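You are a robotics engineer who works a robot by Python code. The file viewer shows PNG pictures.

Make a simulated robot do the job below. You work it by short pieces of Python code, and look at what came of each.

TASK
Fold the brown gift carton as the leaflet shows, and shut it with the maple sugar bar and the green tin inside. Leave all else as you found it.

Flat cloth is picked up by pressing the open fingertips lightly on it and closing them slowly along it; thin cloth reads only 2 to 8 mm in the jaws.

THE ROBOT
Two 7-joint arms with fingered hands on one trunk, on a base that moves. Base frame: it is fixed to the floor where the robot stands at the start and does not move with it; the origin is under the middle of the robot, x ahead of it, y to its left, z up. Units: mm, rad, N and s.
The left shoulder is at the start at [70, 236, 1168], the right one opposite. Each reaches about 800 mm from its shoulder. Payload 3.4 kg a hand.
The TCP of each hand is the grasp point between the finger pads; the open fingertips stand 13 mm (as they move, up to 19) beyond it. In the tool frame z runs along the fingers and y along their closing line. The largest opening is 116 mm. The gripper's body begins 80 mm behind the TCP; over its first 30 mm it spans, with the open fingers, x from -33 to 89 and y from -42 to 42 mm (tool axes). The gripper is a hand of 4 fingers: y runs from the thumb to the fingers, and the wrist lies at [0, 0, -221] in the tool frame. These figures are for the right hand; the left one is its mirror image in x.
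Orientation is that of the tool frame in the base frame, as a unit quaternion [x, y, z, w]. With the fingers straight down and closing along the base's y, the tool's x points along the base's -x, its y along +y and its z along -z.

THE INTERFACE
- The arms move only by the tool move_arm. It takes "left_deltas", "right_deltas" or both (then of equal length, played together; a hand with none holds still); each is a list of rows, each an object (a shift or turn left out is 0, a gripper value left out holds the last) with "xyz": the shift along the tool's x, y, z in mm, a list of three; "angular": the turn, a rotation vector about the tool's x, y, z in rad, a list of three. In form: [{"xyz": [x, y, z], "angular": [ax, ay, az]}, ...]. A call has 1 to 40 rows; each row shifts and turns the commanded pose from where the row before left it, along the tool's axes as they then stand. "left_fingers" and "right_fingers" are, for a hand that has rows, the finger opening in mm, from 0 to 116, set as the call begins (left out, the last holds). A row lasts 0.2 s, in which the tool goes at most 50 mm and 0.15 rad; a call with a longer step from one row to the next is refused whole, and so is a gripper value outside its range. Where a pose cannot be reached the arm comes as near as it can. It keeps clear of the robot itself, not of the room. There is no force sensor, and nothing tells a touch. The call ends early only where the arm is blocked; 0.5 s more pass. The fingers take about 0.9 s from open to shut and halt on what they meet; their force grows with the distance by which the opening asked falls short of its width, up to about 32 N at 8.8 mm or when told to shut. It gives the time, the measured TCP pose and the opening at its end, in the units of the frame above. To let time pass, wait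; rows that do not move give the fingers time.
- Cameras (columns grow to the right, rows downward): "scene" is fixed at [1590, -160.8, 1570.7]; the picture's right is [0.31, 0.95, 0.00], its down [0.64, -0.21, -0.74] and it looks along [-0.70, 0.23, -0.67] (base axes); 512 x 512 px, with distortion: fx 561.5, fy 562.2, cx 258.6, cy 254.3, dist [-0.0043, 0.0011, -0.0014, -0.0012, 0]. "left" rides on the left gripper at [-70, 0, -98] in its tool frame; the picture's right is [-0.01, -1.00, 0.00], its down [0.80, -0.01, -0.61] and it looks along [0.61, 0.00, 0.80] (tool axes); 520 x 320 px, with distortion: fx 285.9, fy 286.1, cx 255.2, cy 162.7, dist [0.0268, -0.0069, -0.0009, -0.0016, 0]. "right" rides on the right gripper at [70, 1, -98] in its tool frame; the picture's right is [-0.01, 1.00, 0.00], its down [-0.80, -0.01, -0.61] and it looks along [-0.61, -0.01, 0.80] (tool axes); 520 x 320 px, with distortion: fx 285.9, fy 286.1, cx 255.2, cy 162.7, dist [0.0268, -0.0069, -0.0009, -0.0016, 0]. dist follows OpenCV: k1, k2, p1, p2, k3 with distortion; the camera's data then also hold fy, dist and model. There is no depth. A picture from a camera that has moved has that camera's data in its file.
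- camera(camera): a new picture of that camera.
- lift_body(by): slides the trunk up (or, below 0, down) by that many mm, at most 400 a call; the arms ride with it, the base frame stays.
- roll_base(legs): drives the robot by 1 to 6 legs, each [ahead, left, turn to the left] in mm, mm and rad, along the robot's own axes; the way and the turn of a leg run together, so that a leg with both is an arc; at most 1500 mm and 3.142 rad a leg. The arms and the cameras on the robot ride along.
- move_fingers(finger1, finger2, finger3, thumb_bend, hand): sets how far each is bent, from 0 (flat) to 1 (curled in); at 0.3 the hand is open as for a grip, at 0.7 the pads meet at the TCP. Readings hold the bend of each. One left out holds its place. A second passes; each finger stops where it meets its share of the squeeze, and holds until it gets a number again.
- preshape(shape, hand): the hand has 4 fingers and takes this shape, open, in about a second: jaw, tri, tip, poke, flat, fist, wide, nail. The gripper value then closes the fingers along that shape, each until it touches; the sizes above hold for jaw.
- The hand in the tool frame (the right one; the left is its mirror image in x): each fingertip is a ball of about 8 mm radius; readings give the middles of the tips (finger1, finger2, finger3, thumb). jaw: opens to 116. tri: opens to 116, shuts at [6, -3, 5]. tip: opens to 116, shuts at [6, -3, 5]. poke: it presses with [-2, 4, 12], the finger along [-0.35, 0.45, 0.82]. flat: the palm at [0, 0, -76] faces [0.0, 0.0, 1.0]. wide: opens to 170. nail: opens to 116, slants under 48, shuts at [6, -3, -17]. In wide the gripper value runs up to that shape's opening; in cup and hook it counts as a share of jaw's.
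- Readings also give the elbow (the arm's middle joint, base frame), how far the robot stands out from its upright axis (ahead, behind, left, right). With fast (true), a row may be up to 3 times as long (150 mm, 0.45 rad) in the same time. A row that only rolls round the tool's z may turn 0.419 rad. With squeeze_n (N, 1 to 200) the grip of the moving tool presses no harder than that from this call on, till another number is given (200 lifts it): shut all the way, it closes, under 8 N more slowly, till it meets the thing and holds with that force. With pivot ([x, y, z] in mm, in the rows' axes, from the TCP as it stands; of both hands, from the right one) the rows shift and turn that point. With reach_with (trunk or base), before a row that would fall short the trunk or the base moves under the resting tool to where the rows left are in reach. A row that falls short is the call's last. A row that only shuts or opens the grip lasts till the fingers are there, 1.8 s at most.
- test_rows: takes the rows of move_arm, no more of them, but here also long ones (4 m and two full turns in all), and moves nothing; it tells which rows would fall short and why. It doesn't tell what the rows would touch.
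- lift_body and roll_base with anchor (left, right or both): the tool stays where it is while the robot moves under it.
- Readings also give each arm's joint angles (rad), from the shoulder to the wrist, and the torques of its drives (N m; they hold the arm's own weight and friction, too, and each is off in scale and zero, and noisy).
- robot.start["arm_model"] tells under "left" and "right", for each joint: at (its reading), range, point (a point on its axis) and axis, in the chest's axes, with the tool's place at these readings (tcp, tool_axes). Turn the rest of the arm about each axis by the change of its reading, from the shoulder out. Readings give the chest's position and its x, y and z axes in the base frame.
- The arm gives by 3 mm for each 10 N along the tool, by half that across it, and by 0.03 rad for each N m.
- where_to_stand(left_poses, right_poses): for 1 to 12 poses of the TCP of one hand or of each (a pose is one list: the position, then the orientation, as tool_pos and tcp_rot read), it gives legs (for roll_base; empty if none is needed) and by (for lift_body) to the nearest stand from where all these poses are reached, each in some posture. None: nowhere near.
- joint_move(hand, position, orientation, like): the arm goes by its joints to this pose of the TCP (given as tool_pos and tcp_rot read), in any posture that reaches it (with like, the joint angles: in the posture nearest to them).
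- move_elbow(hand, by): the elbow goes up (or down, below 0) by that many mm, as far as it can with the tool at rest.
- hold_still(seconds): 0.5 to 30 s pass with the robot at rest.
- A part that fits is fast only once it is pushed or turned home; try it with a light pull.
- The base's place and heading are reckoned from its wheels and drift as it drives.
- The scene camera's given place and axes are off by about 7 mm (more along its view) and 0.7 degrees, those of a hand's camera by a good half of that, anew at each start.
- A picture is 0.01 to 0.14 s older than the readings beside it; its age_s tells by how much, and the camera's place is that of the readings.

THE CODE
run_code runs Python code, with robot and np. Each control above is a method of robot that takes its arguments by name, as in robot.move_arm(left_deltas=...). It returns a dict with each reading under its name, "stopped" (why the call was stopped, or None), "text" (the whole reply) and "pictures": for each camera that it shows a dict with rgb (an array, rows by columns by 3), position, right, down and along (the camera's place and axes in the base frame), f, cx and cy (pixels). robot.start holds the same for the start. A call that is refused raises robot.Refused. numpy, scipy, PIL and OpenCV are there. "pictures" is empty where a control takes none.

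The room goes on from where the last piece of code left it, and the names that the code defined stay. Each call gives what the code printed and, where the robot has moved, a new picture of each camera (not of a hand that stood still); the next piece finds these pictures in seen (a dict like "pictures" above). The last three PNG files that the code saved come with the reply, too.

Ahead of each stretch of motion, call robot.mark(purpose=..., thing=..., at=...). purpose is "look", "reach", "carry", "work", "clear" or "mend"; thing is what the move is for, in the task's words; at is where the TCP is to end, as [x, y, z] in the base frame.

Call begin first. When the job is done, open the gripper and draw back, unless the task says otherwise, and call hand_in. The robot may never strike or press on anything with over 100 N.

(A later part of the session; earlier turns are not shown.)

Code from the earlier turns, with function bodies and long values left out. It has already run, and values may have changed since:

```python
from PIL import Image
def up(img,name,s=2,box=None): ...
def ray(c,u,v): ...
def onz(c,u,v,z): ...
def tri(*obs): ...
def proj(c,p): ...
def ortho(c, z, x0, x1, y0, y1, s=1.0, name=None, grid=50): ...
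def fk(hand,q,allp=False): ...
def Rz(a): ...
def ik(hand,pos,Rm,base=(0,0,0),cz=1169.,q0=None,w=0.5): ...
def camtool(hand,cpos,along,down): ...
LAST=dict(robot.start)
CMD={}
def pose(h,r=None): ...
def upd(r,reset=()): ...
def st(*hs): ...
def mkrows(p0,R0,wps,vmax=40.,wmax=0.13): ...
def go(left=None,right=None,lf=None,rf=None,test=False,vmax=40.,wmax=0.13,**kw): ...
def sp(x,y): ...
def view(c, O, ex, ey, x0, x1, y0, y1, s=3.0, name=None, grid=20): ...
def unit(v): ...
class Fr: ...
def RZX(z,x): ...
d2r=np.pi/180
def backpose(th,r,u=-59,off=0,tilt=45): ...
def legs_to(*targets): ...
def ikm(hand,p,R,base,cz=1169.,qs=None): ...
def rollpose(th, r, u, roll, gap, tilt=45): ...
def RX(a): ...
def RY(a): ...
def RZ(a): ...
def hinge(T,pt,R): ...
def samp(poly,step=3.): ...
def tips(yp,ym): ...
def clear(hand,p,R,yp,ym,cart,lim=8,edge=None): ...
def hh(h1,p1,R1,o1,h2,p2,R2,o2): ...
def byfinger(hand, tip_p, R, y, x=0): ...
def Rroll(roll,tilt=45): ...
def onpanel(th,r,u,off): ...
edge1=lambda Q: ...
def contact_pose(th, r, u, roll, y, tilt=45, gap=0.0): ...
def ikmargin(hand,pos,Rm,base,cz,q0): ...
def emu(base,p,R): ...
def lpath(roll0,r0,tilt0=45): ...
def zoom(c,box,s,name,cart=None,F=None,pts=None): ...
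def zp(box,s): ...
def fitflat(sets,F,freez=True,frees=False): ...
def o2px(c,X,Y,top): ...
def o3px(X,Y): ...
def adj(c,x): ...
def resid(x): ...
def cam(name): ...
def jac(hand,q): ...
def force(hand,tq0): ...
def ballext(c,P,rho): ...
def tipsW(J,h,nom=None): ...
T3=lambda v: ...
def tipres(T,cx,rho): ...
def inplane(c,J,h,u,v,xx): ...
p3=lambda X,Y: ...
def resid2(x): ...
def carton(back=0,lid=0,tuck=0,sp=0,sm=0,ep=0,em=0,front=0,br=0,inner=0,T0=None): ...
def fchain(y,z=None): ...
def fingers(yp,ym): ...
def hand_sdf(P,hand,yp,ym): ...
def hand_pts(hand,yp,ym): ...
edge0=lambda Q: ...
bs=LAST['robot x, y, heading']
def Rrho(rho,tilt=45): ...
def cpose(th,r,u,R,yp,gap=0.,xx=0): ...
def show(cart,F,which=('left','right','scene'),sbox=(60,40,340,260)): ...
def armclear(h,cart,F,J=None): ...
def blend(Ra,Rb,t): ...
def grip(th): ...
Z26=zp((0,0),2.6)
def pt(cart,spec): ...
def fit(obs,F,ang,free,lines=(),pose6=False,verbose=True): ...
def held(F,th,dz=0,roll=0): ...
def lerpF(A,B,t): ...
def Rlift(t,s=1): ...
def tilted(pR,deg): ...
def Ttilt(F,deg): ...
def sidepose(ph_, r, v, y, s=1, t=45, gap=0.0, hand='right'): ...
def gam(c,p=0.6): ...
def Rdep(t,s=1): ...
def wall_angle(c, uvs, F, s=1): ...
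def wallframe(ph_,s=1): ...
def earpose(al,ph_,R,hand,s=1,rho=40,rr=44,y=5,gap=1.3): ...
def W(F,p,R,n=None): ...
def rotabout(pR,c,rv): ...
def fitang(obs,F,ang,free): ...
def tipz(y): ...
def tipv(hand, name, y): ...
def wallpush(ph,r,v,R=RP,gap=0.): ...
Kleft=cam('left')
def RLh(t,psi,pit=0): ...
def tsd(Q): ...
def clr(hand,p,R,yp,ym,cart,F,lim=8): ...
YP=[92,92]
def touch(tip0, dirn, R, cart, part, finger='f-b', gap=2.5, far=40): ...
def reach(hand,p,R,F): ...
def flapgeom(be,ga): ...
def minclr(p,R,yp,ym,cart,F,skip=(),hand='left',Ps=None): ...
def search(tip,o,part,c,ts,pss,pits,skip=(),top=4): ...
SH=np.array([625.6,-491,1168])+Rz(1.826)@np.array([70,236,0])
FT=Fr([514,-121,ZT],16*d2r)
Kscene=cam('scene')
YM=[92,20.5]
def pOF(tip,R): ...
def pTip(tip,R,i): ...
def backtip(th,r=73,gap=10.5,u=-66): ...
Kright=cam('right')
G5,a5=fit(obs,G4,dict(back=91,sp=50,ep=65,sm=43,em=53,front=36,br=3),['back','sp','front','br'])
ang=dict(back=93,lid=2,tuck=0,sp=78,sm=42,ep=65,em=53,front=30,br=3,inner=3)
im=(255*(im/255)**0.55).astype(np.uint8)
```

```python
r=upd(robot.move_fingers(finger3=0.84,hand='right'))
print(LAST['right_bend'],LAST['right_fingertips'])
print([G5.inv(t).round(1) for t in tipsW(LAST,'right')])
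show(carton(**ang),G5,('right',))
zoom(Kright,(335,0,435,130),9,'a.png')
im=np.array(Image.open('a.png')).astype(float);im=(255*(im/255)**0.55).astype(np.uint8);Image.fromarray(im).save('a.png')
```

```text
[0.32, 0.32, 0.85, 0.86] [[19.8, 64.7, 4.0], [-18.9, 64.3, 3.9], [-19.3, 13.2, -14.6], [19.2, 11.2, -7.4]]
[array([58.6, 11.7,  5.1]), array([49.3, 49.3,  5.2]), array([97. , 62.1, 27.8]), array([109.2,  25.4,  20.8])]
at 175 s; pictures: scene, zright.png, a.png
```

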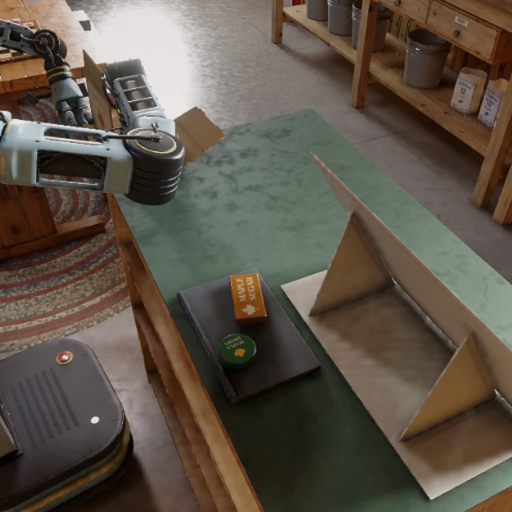

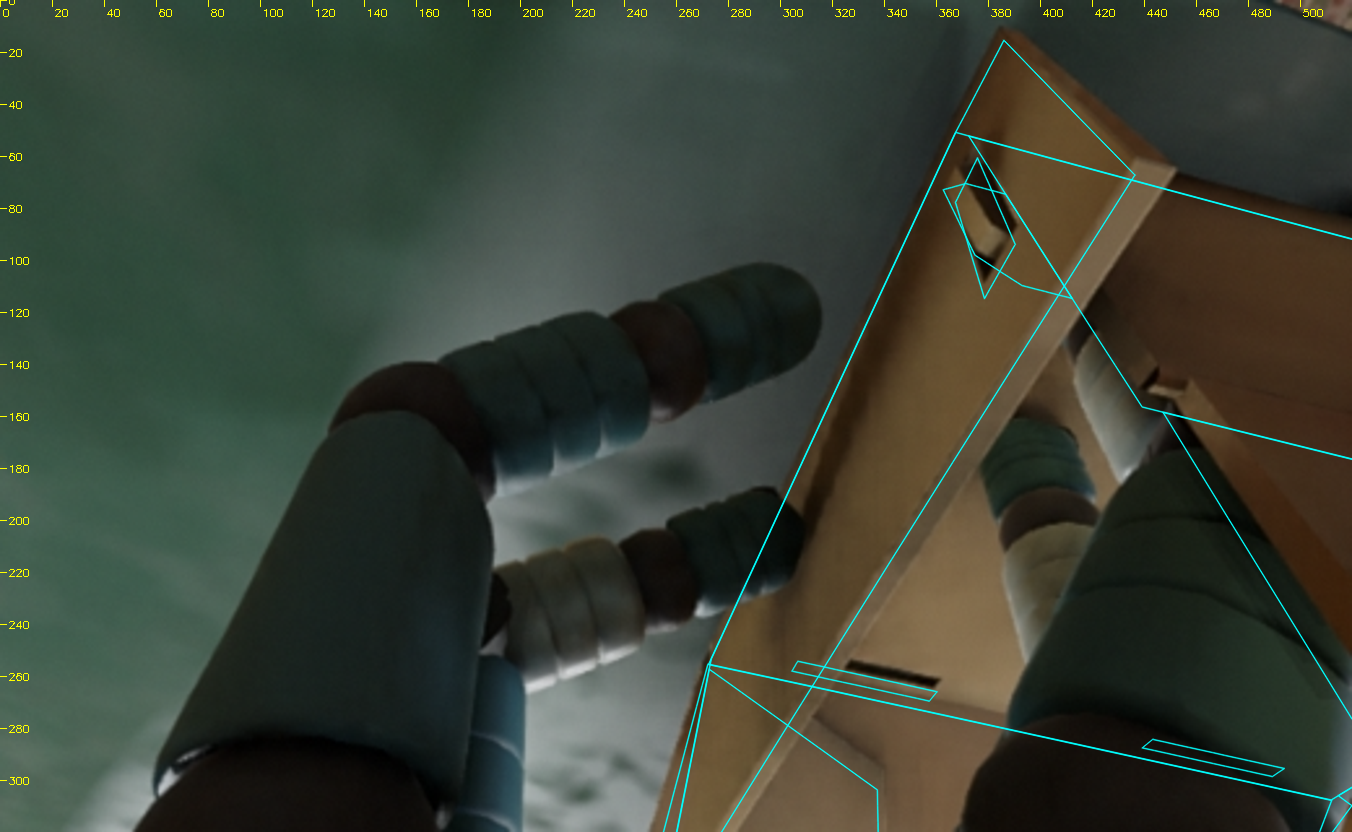

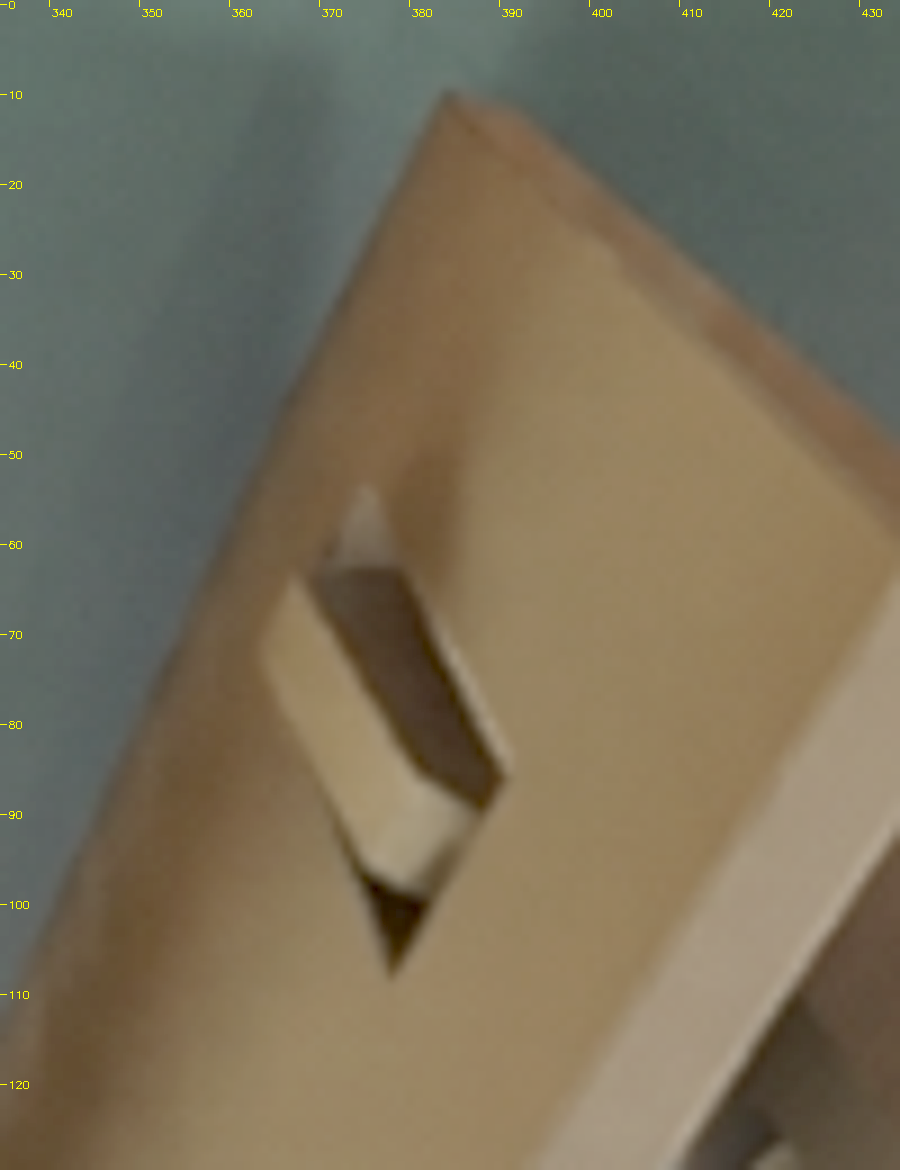

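```python
ang.update(sp=84,front=22)
show(carton(**ang),G5,('left','scene'),sbox=(130,70,260,190))
zoom(Kscene,(150,80,250,180),10,'a.png',carton(**ang),G5)
```

```text
at 175 s; pictures: zleft.png, zscene.png, a.png
```

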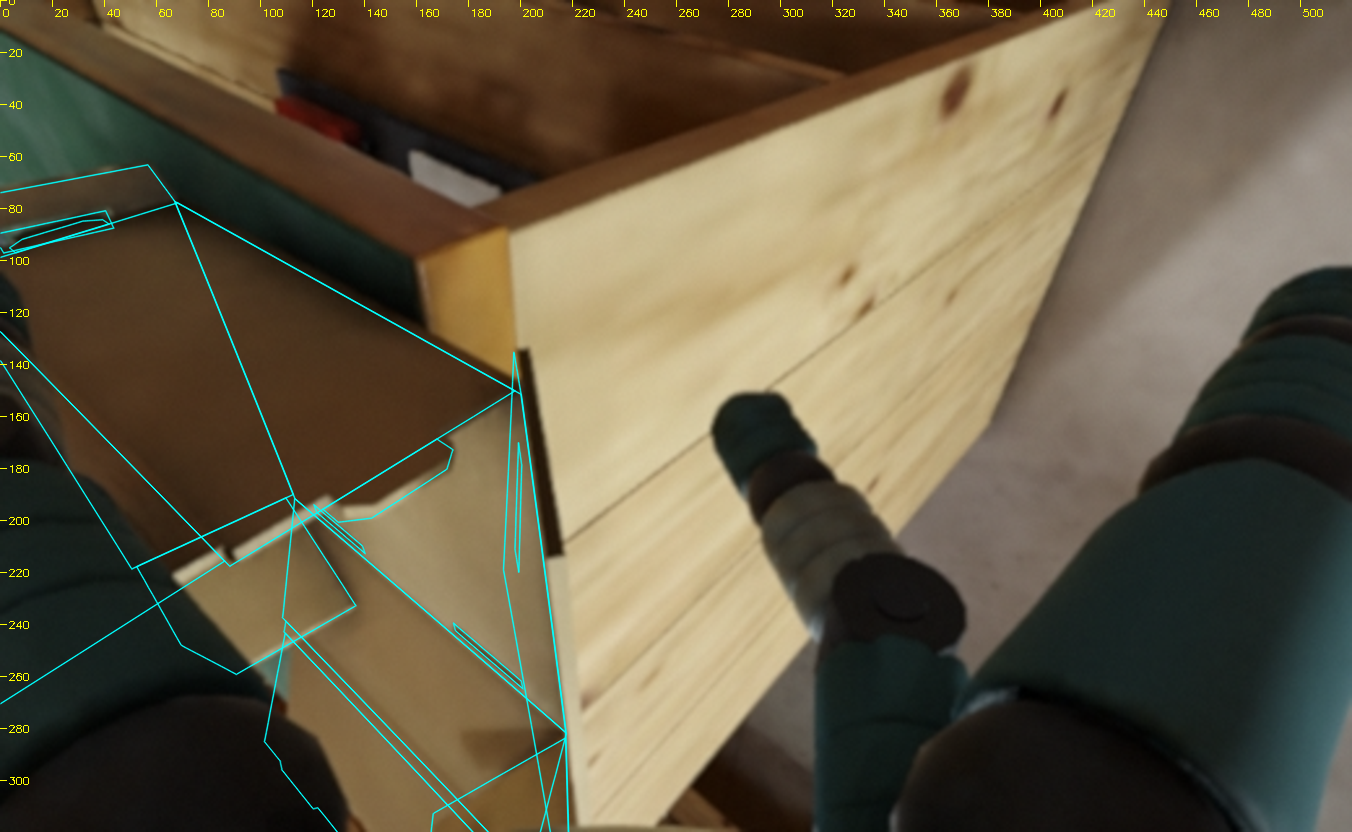

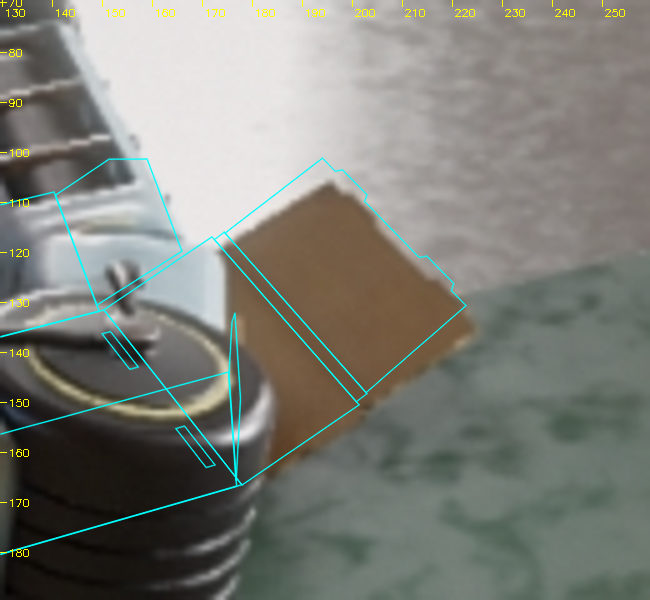

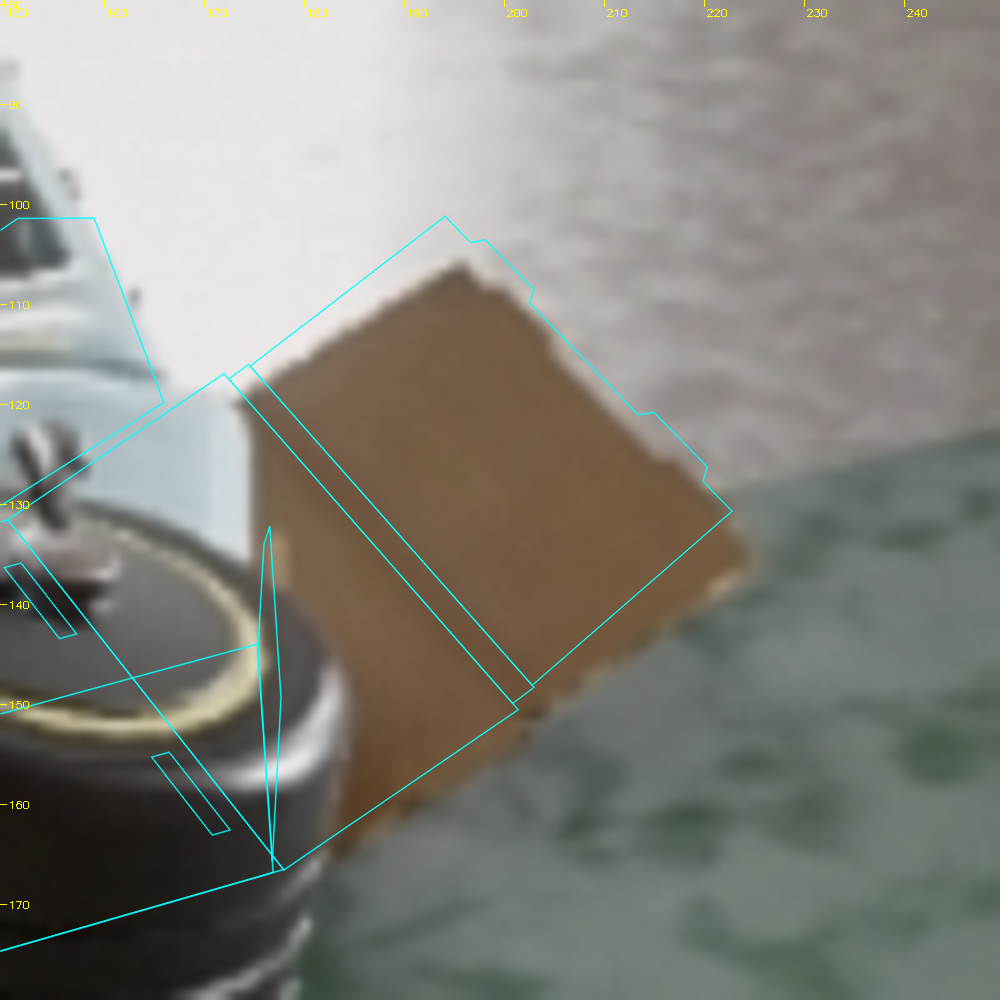

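```python
print(YP,YM,FT.O,FT.a/d2r,bs)
pL,RL=pose('left');print(G5.inv(pL),G5.R.T@RL,[G5.inv(t).round(1) for t in tipsW(LAST,'left')])
print(G5.inv(CMD['left'][0]))
for y in(92,66,20.5,8,0): print(y,np.array(fchain(y)).round(1).tolist())
ang.update(front=18,br=2,inner=2,ep=63)
```

```text
[92, 92] [92, 20.5] [ 514. -121.  864.] 16.0 [625.6, -490.9, 1.826]
[-128.466  -24.774    5.9  ] [[ 0.013  0.765  0.644]
 [ 1.    -0.01  -0.008]
 [ 0.     0.644 -0.765]] [array([-65.4, -44.6,  74.5]), array([-65.5,  -6.9,  75.8]), array([-135.9,   -6. ,  -15.4]), array([-206.4,  -43.3,  -44.8])]
[-128.719  -23.639    5.836]
92 [[26.0, -80.0], [60.2, -52.3], [92.0, -11.2]]
66 [[26.0, -80.0], [54.9, -46.8], [66.0, 4.0]]
20.5 [[26.0, -80.0], [42.8, -39.3], [20.5, 7.7]]
8 [[26.0, -80.0], [37.4, -37.5], [8.0, 5.4]]
0 [[26.0, -80.0], [35.6, -37.0], [0.0, 0.9]]
at 175 s; pictures: none, as the robot has not moved
```

```python
FT=G5
OFT=np.array([18.7,-20,10.5])
def fingers(yp,ym):
    out={};yp=np.broadcast_to(yp,2);ym=np.broadcast_to(ym,2)
    for k,xx,s,y in(('f+a',19,1,yp[0]),('f+b',-19,1,yp[1]),('f-a',19,-1,ym[0]),('f-b',-19,-1,ym[1])):
        out[k]=[np.array([xx,s*q[0],q[1]]) for q in fchain(y,10.5 if y==20.5 else None)]
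    return out
NM={'f+a':'IN','f+b':'IF','f-a':'ON','f-b':'OF'}
def mid(c,nm):
    # sample the mid-plane of a panel (model = inner face)
    P=c[nm];n=unit(np.cross(P[1]-P[0],P[-1]-P[0]));f0=carton()[nm];s=np.sign(np.cross(f0[1]-f0[0],f0[-1]-f0[0])[2])
    return samp(P,4.)-0.6*s*n
def gaps(p,R,c,yp=YP,ym=YM,hand='left',parts=None):
    out={}
    for nm in parts or [k for k in c if 'slot' not in k and 'tab' not in k]:
        for k,v in hand_sdf((mid(c,nm)-p)@R,hand,yp,ym).items(): out[(NM.get(k,k),nm)]=v.min()-1.25+(1.0 if k in NM else 0)
    if parts is None:
        N,A,r=hand_pts(hand,yp,ym);Q=(A@R.T+p)@FT.R.T+FT.O;d=tsd(Q)-r
        for k in dict.fromkeys(N): out[(NM.get(k,k),'table')]=min(d[i] for i in range(len(N)) if N[i]==k)
    return out
def gs(g,lim=10): return ' '.join('%s/%s %.0f'%(k[0],k[1],v) for k,v in g.items() if v<lim)
def earang(a,s,rest):
    nm,key=('earm','em') if s<0 else('earp','ep');b=a['front']*d2r;n=np.array([0,-np.sin(b),np.cos(b)])
    for e in np.arange(rest,100,1.):
        P=carton(**{**a,key:e})[nm][2:]
        if ((P-np.array([0,133.5,0]))@n).min()>=1.5: break
    return e
def push(p,R,a,key,part,finger,lo,hi,yp=YP,ym=YM):
    # largest angle (from hi down) at which the part is still free of the finger
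    last=hi
    for x in np.arange(hi,lo-.01,-1.):
        g=gaps(p,R,carton(**{**a,key:x}),yp,ym,parts=[part])
        if min(g[(f,part)] for f in finger)<0: return last
        last=x
    return lo
def LP(u,v,w,t,psi=0,pit=0):
    R=RLh(t,psi,pit);return np.array([u,v,w])-R@OFT,R
def ofront(be,r,gap=9.5): b=be*d2r;return 133.5+r*np.cos(b)+gap*np.sin(b),r*np.sin(b)-gap*np.cos(b)
def wr(p,R): return np.linalg.norm(FT.p(p-221*R[:,2])-SH)
def simL(path,a0,n=2,lim=9):
    a=dict(a0)
    for i in range(len(path)-1):
        for k in range(1,n+1):
            x=np.array(path[i])+(np.array(path[i+1])-path[i])*k/n;p,R=LP(*x)
            a['front']=push(p,R,a,'front','front',['OF'],a0['front'],92) if x[1]>131 and x[0]>-95 else a['front']
            a['sm']=push(p,R,a,'sm','sidem',['ON'],a0['sm'],95)
            a['em']=earang(a,-1,a0['em']);a['ep']=earang(a,1,a0['ep'])
            print(np.round(x),'front %d sm %d em %d'%(a['front'],a['sm'],a['em']),'d%.0f'%wr(p,R),gs(gaps(p,R,carton(**a)),lim))
    return a
p0,R0=G5.inv(CMD['left'][0]),RLh(40,0);print(p0+R0@OFT)
c0=carton(**ang)
for x in [(-137,-5,-15,40),(-160,-8,-12,42),(-150,30,-10,47),(-140,90,-5,52),(-130,150,0,55),(-110,190,2,58),(-90,193,3,58),(-73,193,4,58)]:
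    p,R=LP(*x);print(x,'d%.0f'%wr(p,R),gs(gaps(p,R,c0),25))
```

```text
[-137.291   -4.939  -15.064]
(-137, -5, -15, 40) d328 IF/back 5 IF/lid -0
(-160, -8, -12, 42) d338 IF/back 12 IF/lid 7
(-150, 30, -10, 47) d376 IN/back 18 IN/lid 6 IF/lid 18
(-140, 90, -5, 52) d432 
(-130, 150, 0, 55) d486 
(-110, 190, 2, 58) d521 OF/front 21 OF/bridge 24
(-90, 193, 3, 58) d518 IN/earm 24 OF/front 8 OF/bridge 10 OF/inner 13
(-73, 193, 4, 58) d514 ON/sidem 19 body/sidem 18 cam/sidem 19 IN/earm 19 ON/earm 20 body/earm 19 cam/earm 21 OF/front 3 OF/bridge 5 OF/inner 8
at 175 s; pictures: none, as the robot has not moved
```

```python
pathA=[(-137,-5,-15,40),(-150,-11,-14,41),(-180,-12,-12,44),(-176,50,-8,50),(-140,135,-2,55),(-100,188,2,58),(-73,191,4,58)]
simL(pathA,ang,3,16)
print()
pathB=[(-73,191,4,58)]+[(u,*ofront(be,r),t) for be,r,u,t in [(25,57,-72,58),(35,56,-72,56),(45,55,-72,54),(55,54,-72,50),(65,53,-68,46),(73,52,-58,43),(80,51,-48,41),(86,50,-40,40),(90,50,-35,40)]]
aB=simL(pathB,ang,1,14)
```

```text
[-141.   -7.  -15.   40.] front 18 sm 42 em 53 d329 IF/back 7 IF/lid 2
[-146.   -9.  -14.   41.] front 18 sm 42 em 53 d329 IF/back 9 IF/lid 4
[-150.  -11.  -14.   41.] front 18 sm 42 em 53 d330 IF/back 10 IF/lid 6
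[-160.  -11.  -13.   42.] front 18 sm 42 em 53 d336 IF/back 13 IF/lid 9
[-170.  -12.  -13.   43.] front 18 sm 42 em 53 d342 
[-180.  -12.  -12.   44.] front 18 sm 42 em 53 d349 
[-179.    9.  -11.   46.] front 18 sm 42 em 53 d369 
[-177.   29.   -9.   48.] front 18 sm 42 em 53 d389 
[-176.   50.   -8.   50.] front 18 sm 42 em 53 d410 
[-164.   78.   -6.   52.] front 18 sm 42 em 53 d431 
[-152.  107.   -4.   53.] front 18 sm 42 em 53 d453 
[-140.  135.   -2.   55.] front 18 sm 42 em 53 d476 
[-127.  153.   -1.   56.] front 18 sm 42 em 53 d489 
[-113.  170.    1.   57.] front 18 sm 42 em 53 d502 
[-100.  188.    2.   58.] front 18 sm 42 em 53 d516 OF/front 12
[-91. 189.   3.  58.] front 18 sm 42 em 53 d515 OF/front 7 OF/bridge 11 OF/inner 15
[-82. 190.   3.  58.] front 18 sm 42 em 53 d513 OF/front 5 OF/bridge 8 OF/inner 12
[-73. 191.   4.  58.] front 18 sm 42 em 53 d512 OF/front 2 OF/bridge 5 OF/inner 9

[-72. 189.  15.  58.] front 28 sm 42 em 53 d507 OF/front 1 OF/bridge 3 OF/inner 7
[-72. 185.  24.  56.] front 38 sm 42 em 53 d497 ON/sidem 10 ON/earm 11 OF/front 1 OF/bridge 3 OF/inner 7
[-72. 179.  32.  54.] front 48 sm 42 em 55 d487 ON/sidem 6 ON/earm 7 OF/earm 12 OF/front 1 OF/bridge 3 OF/inner 8
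[-72. 172.  39.  50.] front 58 sm 42 em 64 d475 ON/sidem 2 ON/earm 3 OF/earm 12 OF/front 1 OF/bridge 3 OF/inner 7
[-68. 165.  44.  46.] front 69 sm 47 em 74 d461 ON/sidem 0 ON/earm 3 OF/earm 12 OF/front 1 OF/bridge 2 IF/inner 12 OF/inner 6
[-58. 158.  47.  43.] front 77 sm 59 em 82 d451 ON/sidem 1 ON/earm 7 OF/earm 11 OF/front 0 OF/bridge 0 IF/inner 4 OF/inner 2 body/inner 13
[-48. 152.  49.  41.] front 83 sm 69 em 87 d442 ON/sidem 0 ON/earm 11 OF/earm 9 OF/front 0 OF/bridge -0 IF/inner 3 OF/inner -0 body/inner 5
[-40. 146.  49.  40.] front 88 sm 77 em 89 d436 ON/sidem 0 OF/sidem 14 OF/earm 5 OF/front 1 OF/bridge 0 IF/inner 6 OF/inner -0 body/inner -1 wrist/inner 9
[-35. 143.  50.  40.] front 91 sm 82 em 91 d432 ON/sidem 0 OF/sidem 11 OF/earm 2 OF/front 1 OF/bridge 0 IF/inner 9 OF/inner -1 body/inner -3 wrist/inner 6
at 175 s; pictures: none, as the robot has not moved
```

```python
pR_,RR_=pose('right');pRc,RRc=G5.inv(pR_),G5.R.T@RR_
def free(p,R,a,parts,fs,yp,ym):
    g=gaps(p,R,carton(**a),yp,ym,parts=parts);return min(g[(f,k)] for f in fs for k in parts)>=0
def solve(p,R,a0,yp=YP,ym=YM,g0=4,fs=('OF',),gmax=180):
    a=dict(a0);a['br']=a['inner']=g0/2
    H=['front','bridge','inner']
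    # the front flap is on the inner side of the finger: open it from its stop until it touches
    a['front']=90;ga=gmax
    def setg(g): a['br']=a['inner']=g/2
    setg(g0)
    tip=p+R@OFT
    if free(p,R,a,H,fs,yp,ym) and tip[1]>133:
        while a['front']>a0['front'] and free(p,R,{**a,'front':a['front']-1},H,fs,yp,ym): a['front']-=1
    else:
        g=gmax
        while g>g0:
            setg(g-2)
            if not free(p,R,a,['bridge','inner'],fs,yp,ym): break
            g-=2
        setg(g)
    a['sm']=push(p,R,a,'sm','sidem',['ON'],a0['sm'],96,yp,ym)
    a['em']=earang(a,-1,a0['em']);a['ep']=earang(a,1,a0['ep']);return a
def sim2(path,a0,n=1,lim=9,**kw):
    for i in range(len(path)-1):
        for k in range(1,n+1):
            x=np.array(path[i])+(np.array(path[i+1])-path[i])*k/n;p,R=LP(*x);a=solve(p,R,a0,**kw);c=carton(**a)
            on=p+R@np.array([-19,-92,-11])
            gR=gaps(pRc,RRc,c,[63,63],[-11,-13],'right',parts=['inner'])
            print(np.round(x),'be %d ga %d sm %d'%(a['front'],a['br']*2,a['sm']),'ON',on.round(),'d%.0f'%wr(p,R),gs({k:v for k,v in gaps(p,R,c).items() if not(k[0]=='OF' and k[1] in('front','bridge','inner','earm')) and k!=('ON','sidem')},lim),'| R:',gs(gR,lim))
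    return a
pathC=[(-72,172,39,50),(-68,165,45,47),(-60,158,52,46),(-52,152,61,47),(-46,147,72,51),(-44,143,85,57),(-46,140,98,64),(-48,136,108,70),(-48,120,108,70),(-48,105,102,68),(-47,98,95,64)]
a=sim2(pathC,ang,1,12)
```

```text
[-68. 165.  45.  47.] be 68 ga 4 sm 47 ON [-133.  127.    7.] d463 ON/earm 2 | R: 
[-60. 158.  52.  46.] be 77 ga 4 sm 57 ON [-125.  120.   15.] d453 ON/earm 6 IF/inner 10 | R: 
[-52. 152.  61.  47.] be 84 ga 4 sm 66 ON [-117.  114.   23.] d445 ON/earm 11 | R: 
[-46. 147.  72.  51.] be 88 ga 4 sm 73 ON [-108.  109.   30.] d441  | R: 
[-44. 143.  85.  57.] be 90 ga 4 sm 80 ON [-101.  105.   36.] d440  | R: 
[-46. 140.  98.  64.] be 90 ga 8 sm 87 ON [-97. 102.  43.] d442  | R: 
[-48. 136. 108.  70.] be 90 ga 12 sm 92 ON [-93.  98.  48.] d444  | R: 
[-48. 120. 108.  70.] be 90 ga 34 sm 92 ON [-93.  82.  48.] d429  | R: 
[-48. 105. 102.  68.] be 90 ga 52 sm 90 ON [-95.  67.  43.] d413  | R: body/inner 11
[-47.  98.  95.  64.] be 90 ga 64 sm 85 ON [-98.  60.  40.] d403  | R: IF/inner 8 body/inner 4
at 175 s; pictures: none, as the robot has not moved
```

```python
print(pRc,RRc)
for g in range(40,181,10):
    a={**ang,'front':90,'br':g/2,'inner':g/2,'sp':88,'ep':90,'sm':90,'em':90};c=carton(**a)
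    print(g,c['inner'][4].round(1),gs(gaps(pRc,RRc,c,[63,63],[-11,-13],'right',parts=['inner']),20))
for k,v in fingers([63,63],[-11,-13]).items(): print(NM[k],[(pRc+RRc@x).round().tolist() for x in v])
```

```text
[115.746  46.951  14.3  ] [[ 0.25  -0.965  0.079]
 [-0.968 -0.249  0.019]
 [ 0.001 -0.081 -0.997]]
40 [ 61.   91.3 117. ] 
50 [ 61.   83.1 109.1] body/inner 12 wrist/inner 18
60 [61.  76.4 99.9] IF/inner 11 body/inner 6 wrist/inner 19
70 [61.  71.3 89.8] IF/inner 5 body/inner 1
80 [61.  68.1 78.9] IF/inner 3 body/inner 6
90 [61.  66.8 67.7] IF/inner 2 body/inner 17
100 [61.  67.4 56.5] IF/inner 4
110 [61.  69.9 45.6] IF/inner 9
120 [61.  74.2 35.3] IF/inner 14 OF/inner 18
130 [61.  80.2 25.9] OF/inner 19
140 [61.  87.7 17.7] 
150 [61.  96.5 10.9] 
160 [ 61.  106.2   5.8] 
170 [ 61.  116.7   2.5] 
180 [ 61.  127.5   1. ] 
IN [[89.0, 21.0, 92.0], [64.0, 14.0, 56.0], [60.0, 13.0, 4.0]]
IF [[80.0, 57.0, 92.0], [55.0, 51.0, 56.0], [51.0, 50.0, 4.0]]
ON [[139.0, 33.0, 96.0], [150.0, 36.0, 54.0], [109.0, 26.0, 24.0]]
OF [[130.0, 70.0, 96.0], [140.0, 73.0, 53.0], [97.0, 62.0, 26.0]]
at 175 s; pictures: none, as the robot has not moved
```

```python
def LW(x,n=None): return W(FT,*LP(*x),n)
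pathA=[(-150,-11,-14,41),(-180,-12,-12,44),(-176,50,-8,50),(-140,135,-2,55),(-100,187,1,58),(-75,190,3,58)]
wp=[LW(pathA[0],2)]+[LW(x) for x in pathA[1:-1]]+[LW(pathA[-1],2)]
r=go(left=wp,test=True)
tqL=np.array(LAST['left_joint torques']);tqR0=np.array(LAST['right_joint torques'])
if 'short' not in r['text'] or 'no row' in r['text'].lower():
    robot.mark(purpose='reach',thing='front wall of the gift carton',at=[float(x) for x in wp[-1][0]])
    go(left=wp);st()
    print([G5.inv(t).round(1) for t in tipsW(LAST,'left')],LAST['left_bend'],LAST['right_bend'])
    show(carton(**ang),G5)
```

```text
12 rows: every row is in reach
left fingertips at the last pose, as now bent (base frame): [[414.0, -15.0, 974.0], [406.0, 23.0, 976.0], [368.0, 15.0, 866.0], [318.0, -33.0, 817.0]]
left pos [372.2  -2.6 889.1] err [ 1.914 -0.858 -0.425] rot err [ 0.003 -0.004 -0.004] w 168.9 
   q [0.86, 0.661, -0.883, 1.178, -1.136, 1.323, 1.679] tq [12.38, 2.2, 5.16, 4.2, 0.87, -0.03, 0.15]
right pos [579.5 -87.9 878.1] err [-1.056 -0.272  5.132] rot err [-0.016  0.031  0.006] w 38.3 
   q [1.258, 0.468, -1.464, 1.871, -1.878, 1.693, 2.765] tq [8.03, -0.53, 1.35, 0.24, -0.59, -0.08, 0.0]
base [625.6, -491.0, 1.826] chest [624.8, -492.3, 1170.4] t 178.4
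[array([-32.9, 150.8, 110. ]), array([-31.6, 189.3, 109.3]), array([-71.6, 188.6,   0.5]), array([-129.8,  150.9,  -47.3])] [0.01, 0.0, 0.59, 0.0] [0.31, 0.31, 0.86, 0.86]
at 178 s; pictures: scene, left, zleft.png, zright.png, zscene.png
```

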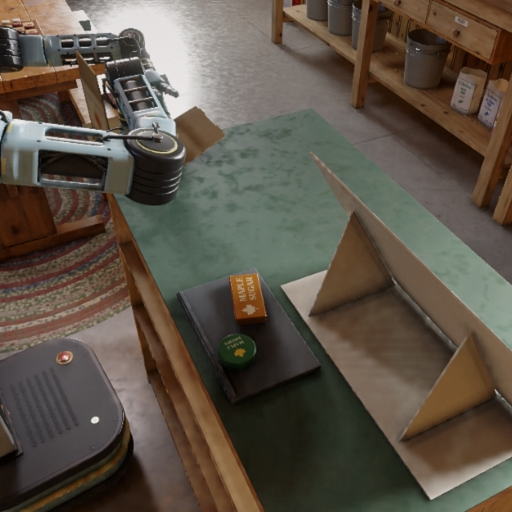

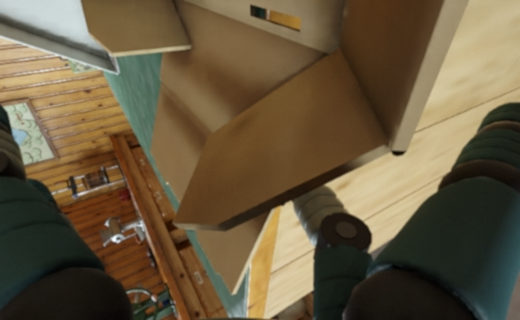

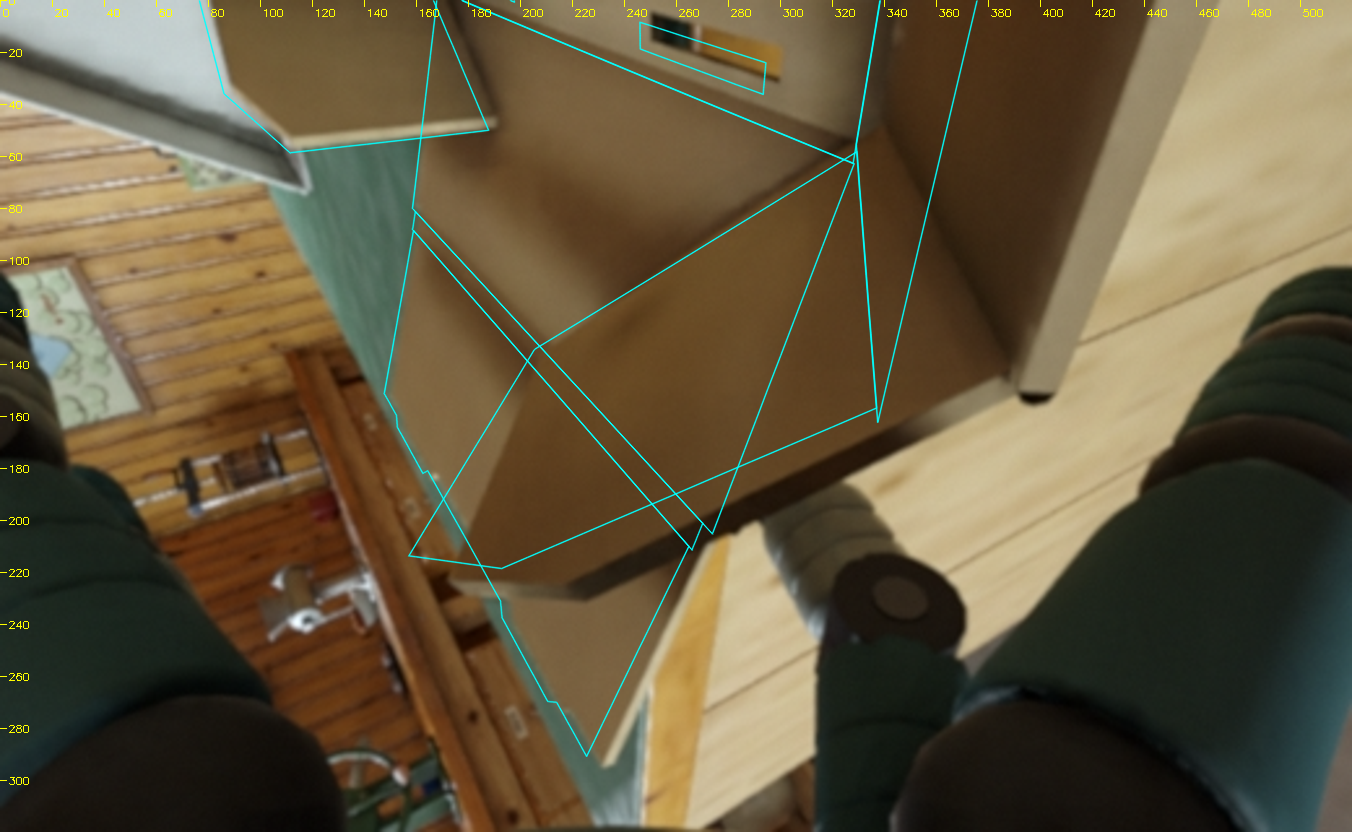

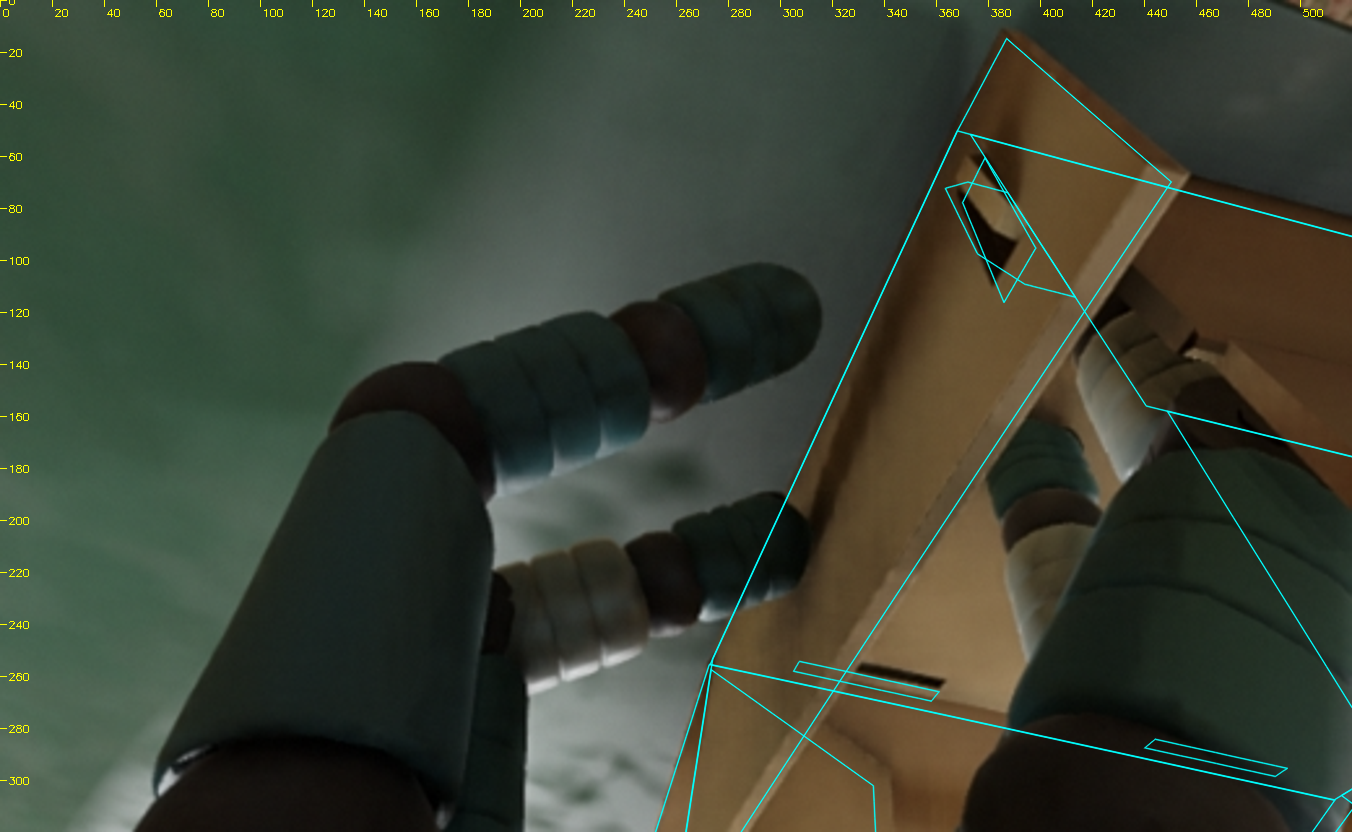

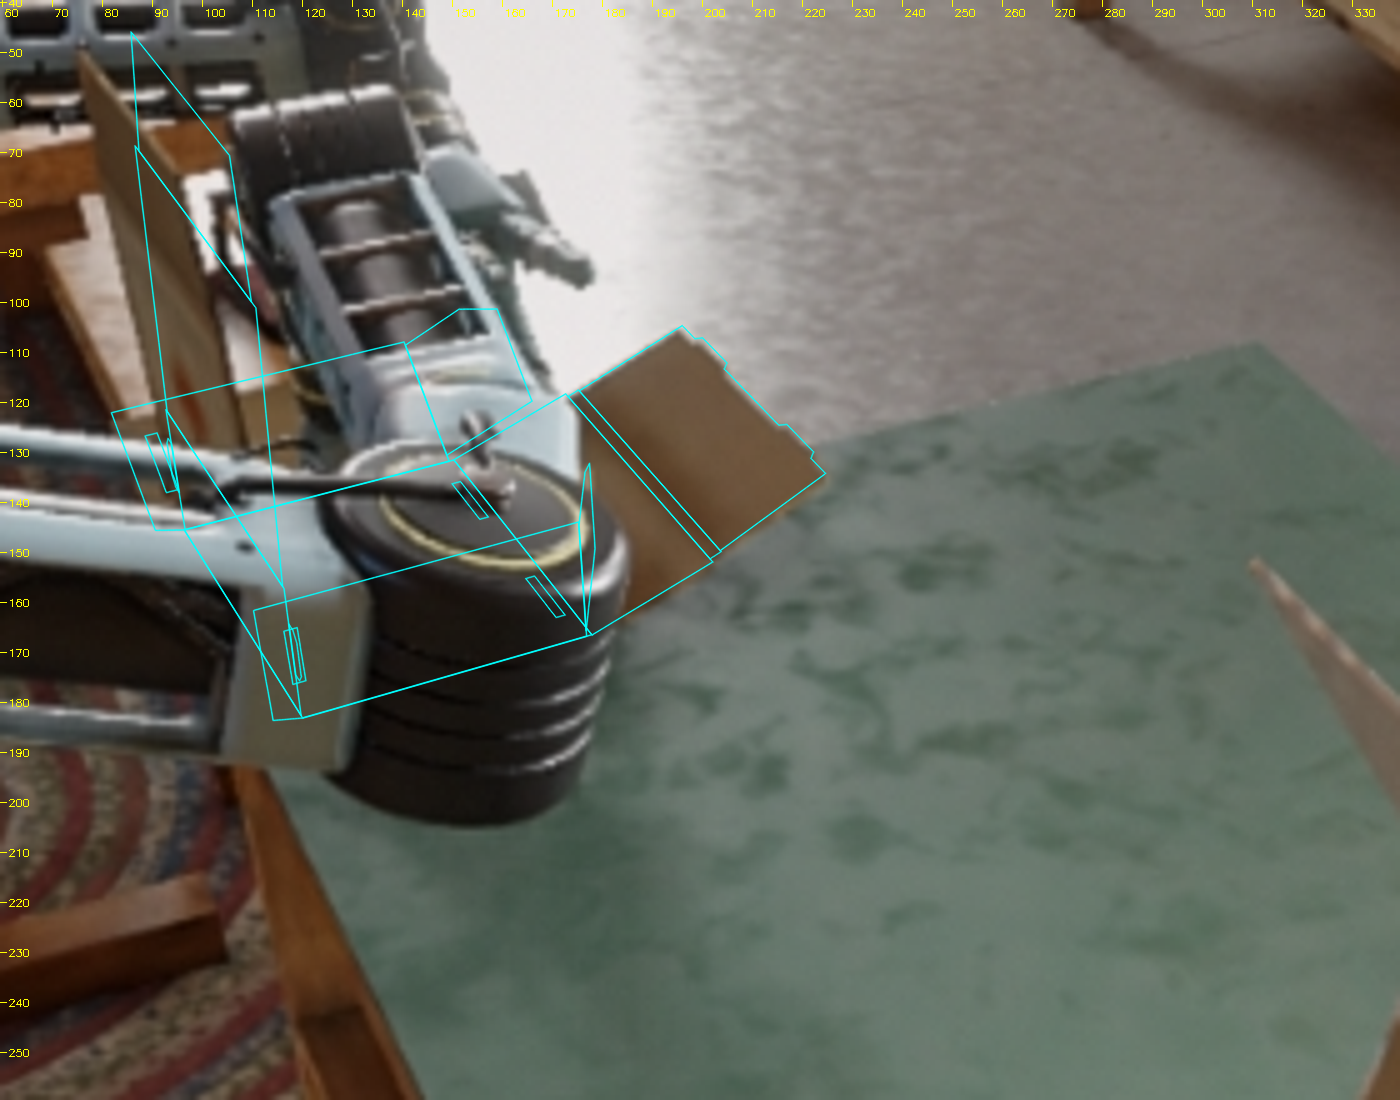

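```python
obs=[(Kleft,('sidem',3),Z26(1012,385)),(Kleft,('earm',4),Z26(537,347)),(Kleft,('earm',3),Z26(450,578)),(Kleft,('earm',2),Z26(590,586)),
(Kleft,('earp',4),Z26(492,124)),(Kleft,('earp',3),Z26(287,138)),(Kleft,('inner',11),Z26(603,765)),(Kleft,('fslot-1',0),Z26(652,12)),(Kleft,('fslot-1',1),Z26(783,47)),(Kleft,('fslot-1',2),Z26(780,78)),(Kleft,('floor',3),Z26(856,143))]
G6,a6=fit(obs,G5,ang,['sm','em','ep','front'])
zoom(Kleft,(0,0,520,320),2.6,'a.png',carton(**a6),G6)
zoom(Kright,(335,30,475,150),8,'b.png',carton(**{**a6,'back':90,'sp':85}),G5)
```

```text
O [ 476.494 -156.826  864.   ] deg 12.35 {'back': 93.0, 'lid': 2.0, 'tuck': 0.0, 'sp': 84.0, 'sm': 36.2, 'ep': 66.5, 'em': 52.3, 'front': 17.2, 'br': 2.0, 'inner': 2.0}  res [ 0.5 -0.  -0.3  5.4 -3.3  4.1 -8.4  1.5 -0.3 -1.8  0.2  1.5 -0.1 -0.2 -3.3 -0.3 -3.6 -1.6 -3.4 -0.8  3.8 -0.8]
at 178 s; pictures: a.png, b.png
```

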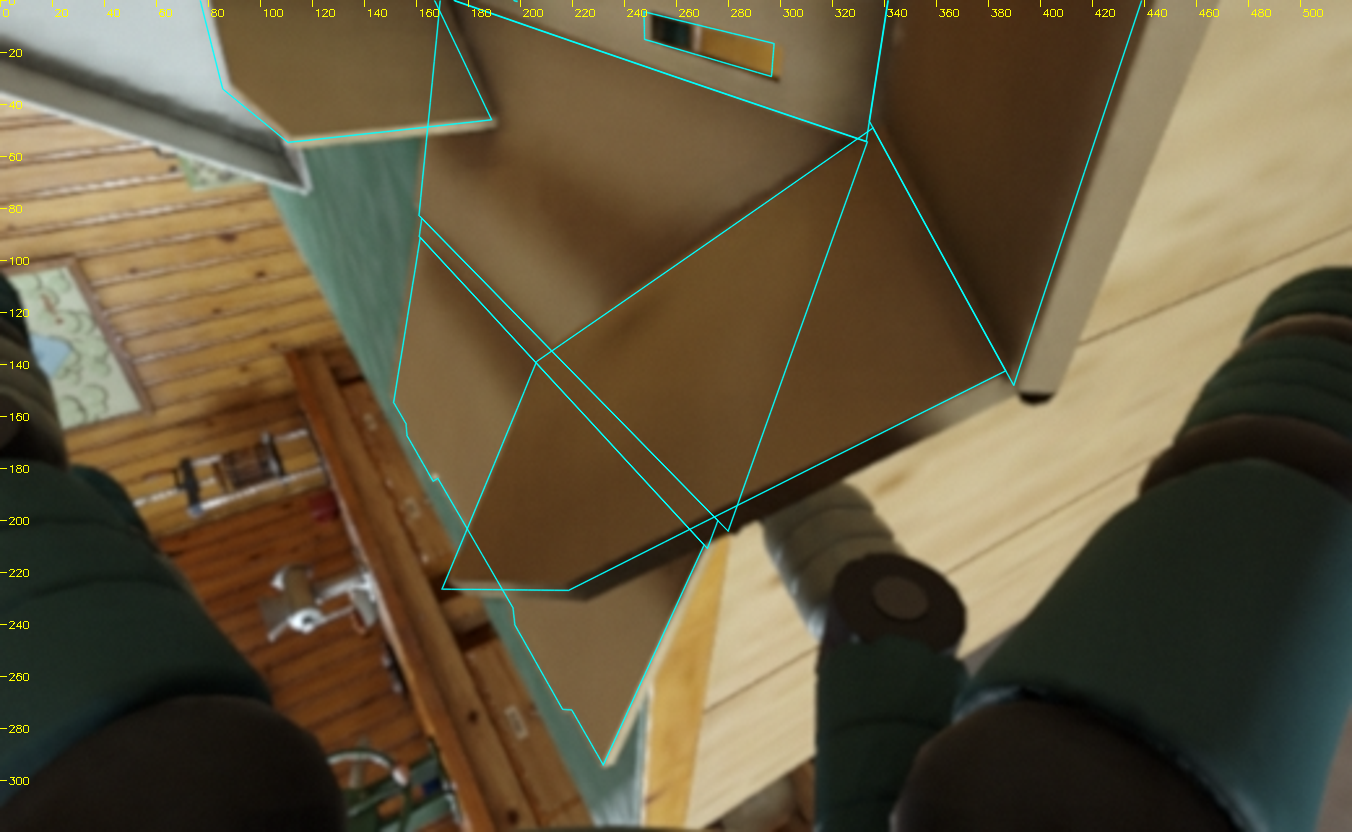

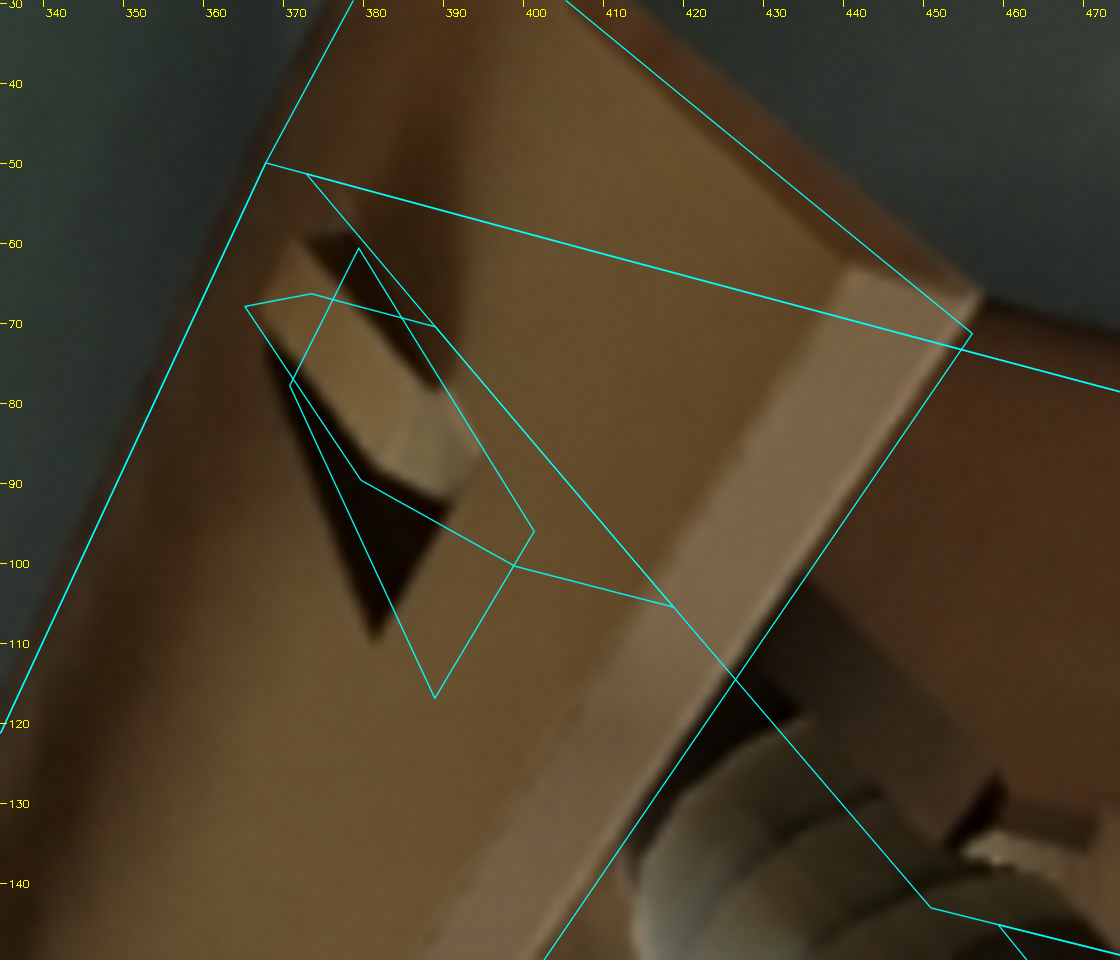

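```python
FT=G6;ang=dict(a6);ang['back']=90;ang['sp']=85
pRc,RRc=FT.inv(pose('right')[0]),FT.R.T@pose('right')[1]
pathB=[(u,*ofront(be,r,9.0),t) for be,r,u,t in [(17,57,-75,58),(24,57,-75,58),(31,56,-75,57),(38,56,-75,56),(46,55,-75,55),(54,54,-75,53),(62,53,-74,50),(68,53,-69,47)]]
a=sim2([pathB[0]]+pathB,ang,1,12)
tqL=np.array(LAST['left_joint torques']);tqR0=np.array(LAST['right_joint torques'])
wp=[LW(x,2) for x in pathB[:4]]
robot.mark(purpose='work',thing='front wall of the gift carton',at=[float(x) for x in wp[-1][0]])
go(left=wp);st()
print([FT.inv(t).round(1) for t in tipsW(LAST,'left')],LAST['left_bend'],LAST['right_bend'],force('left',tqL),force('right',tqR0))
ang.update(front=38,ep=78)
show(carton(**ang),FT)
```

```text
[-75. 191.   8.  58.] be 20 ga 4 sm 36 ON [-131.  153.  -42.] d504  | R: 
[-75. 189.  15.  58.] be 26 ga 4 sm 36 ON [-131.  152.  -35.] d501  | R: 
[-75. 186.  21.  57.] be 34 ga 4 sm 36 ON [-132.  148.  -28.] d495 ON/earm 11 | R: 
[-75. 183.  27.  56.] be 41 ga 4 sm 36 ON [-133.  145.  -20.] d489 ON/earm 9 | R: 
[-75. 178.  33.  55.] be 48 ga 4 sm 36 ON [-134.  140.  -13.] d481 ON/earm 6 | R: 
[-75. 173.  38.  53.] be 56 ga 4 sm 36 ON [-136.  135.   -6.] d472 ON/earm 2 | R: 
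[-74. 166.  43.  50.] be 65 ga 4 sm 39 ON [-137.  129.    1.] d462 ON/earm 2 | R: 
[-69. 162.  46.  47.] be 71 ga 4 sm 46 ON [-134.  124.    8.] d453 ON/earm 4 IF/inner 12 | R: 
left pos [371.7 -13.1 912.7] err [ 1.226 -1.426 -1.137] rot err [-0.001 -0.005 -0.004] w 168.9 
   q [0.86, 0.744, -0.88, 1.337, -1.152, 1.288, 1.803] tq [12.61, 2.12, 5.93, 3.95, 1.03, -0.14, 0.1]
right pos [579.3 -87.7 879.2] err [-1.256 -0.072  6.232] rot err [-0.014  0.03   0.006] w 38.9 
   q [1.26, 0.464, -1.464, 1.871, -1.878, 1.695, 2.765] tq [7.62, 0.27, 1.44, 0.24, -0.56, 0.11, -0.06]
base [625.6, -491.0, 1.826] chest [624.3, -492.3, 1170.4] t 180.6
[array([-30. , 143.8, 132.2]), array([-28.7, 182.3, 131.4]), array([-73.3, 182. ,  20.3]), array([-132.3,  143.3,  -21.6])] [0.01, 0.0, 0.56, 0.0] [0.31, 0.31, 0.82, 0.86] [ 0.248 -0.355 -0.924] [-1.066 -0.05   0.246]
at 181 s; pictures: scene, left, zleft.png, zright.png, zscene.png
```

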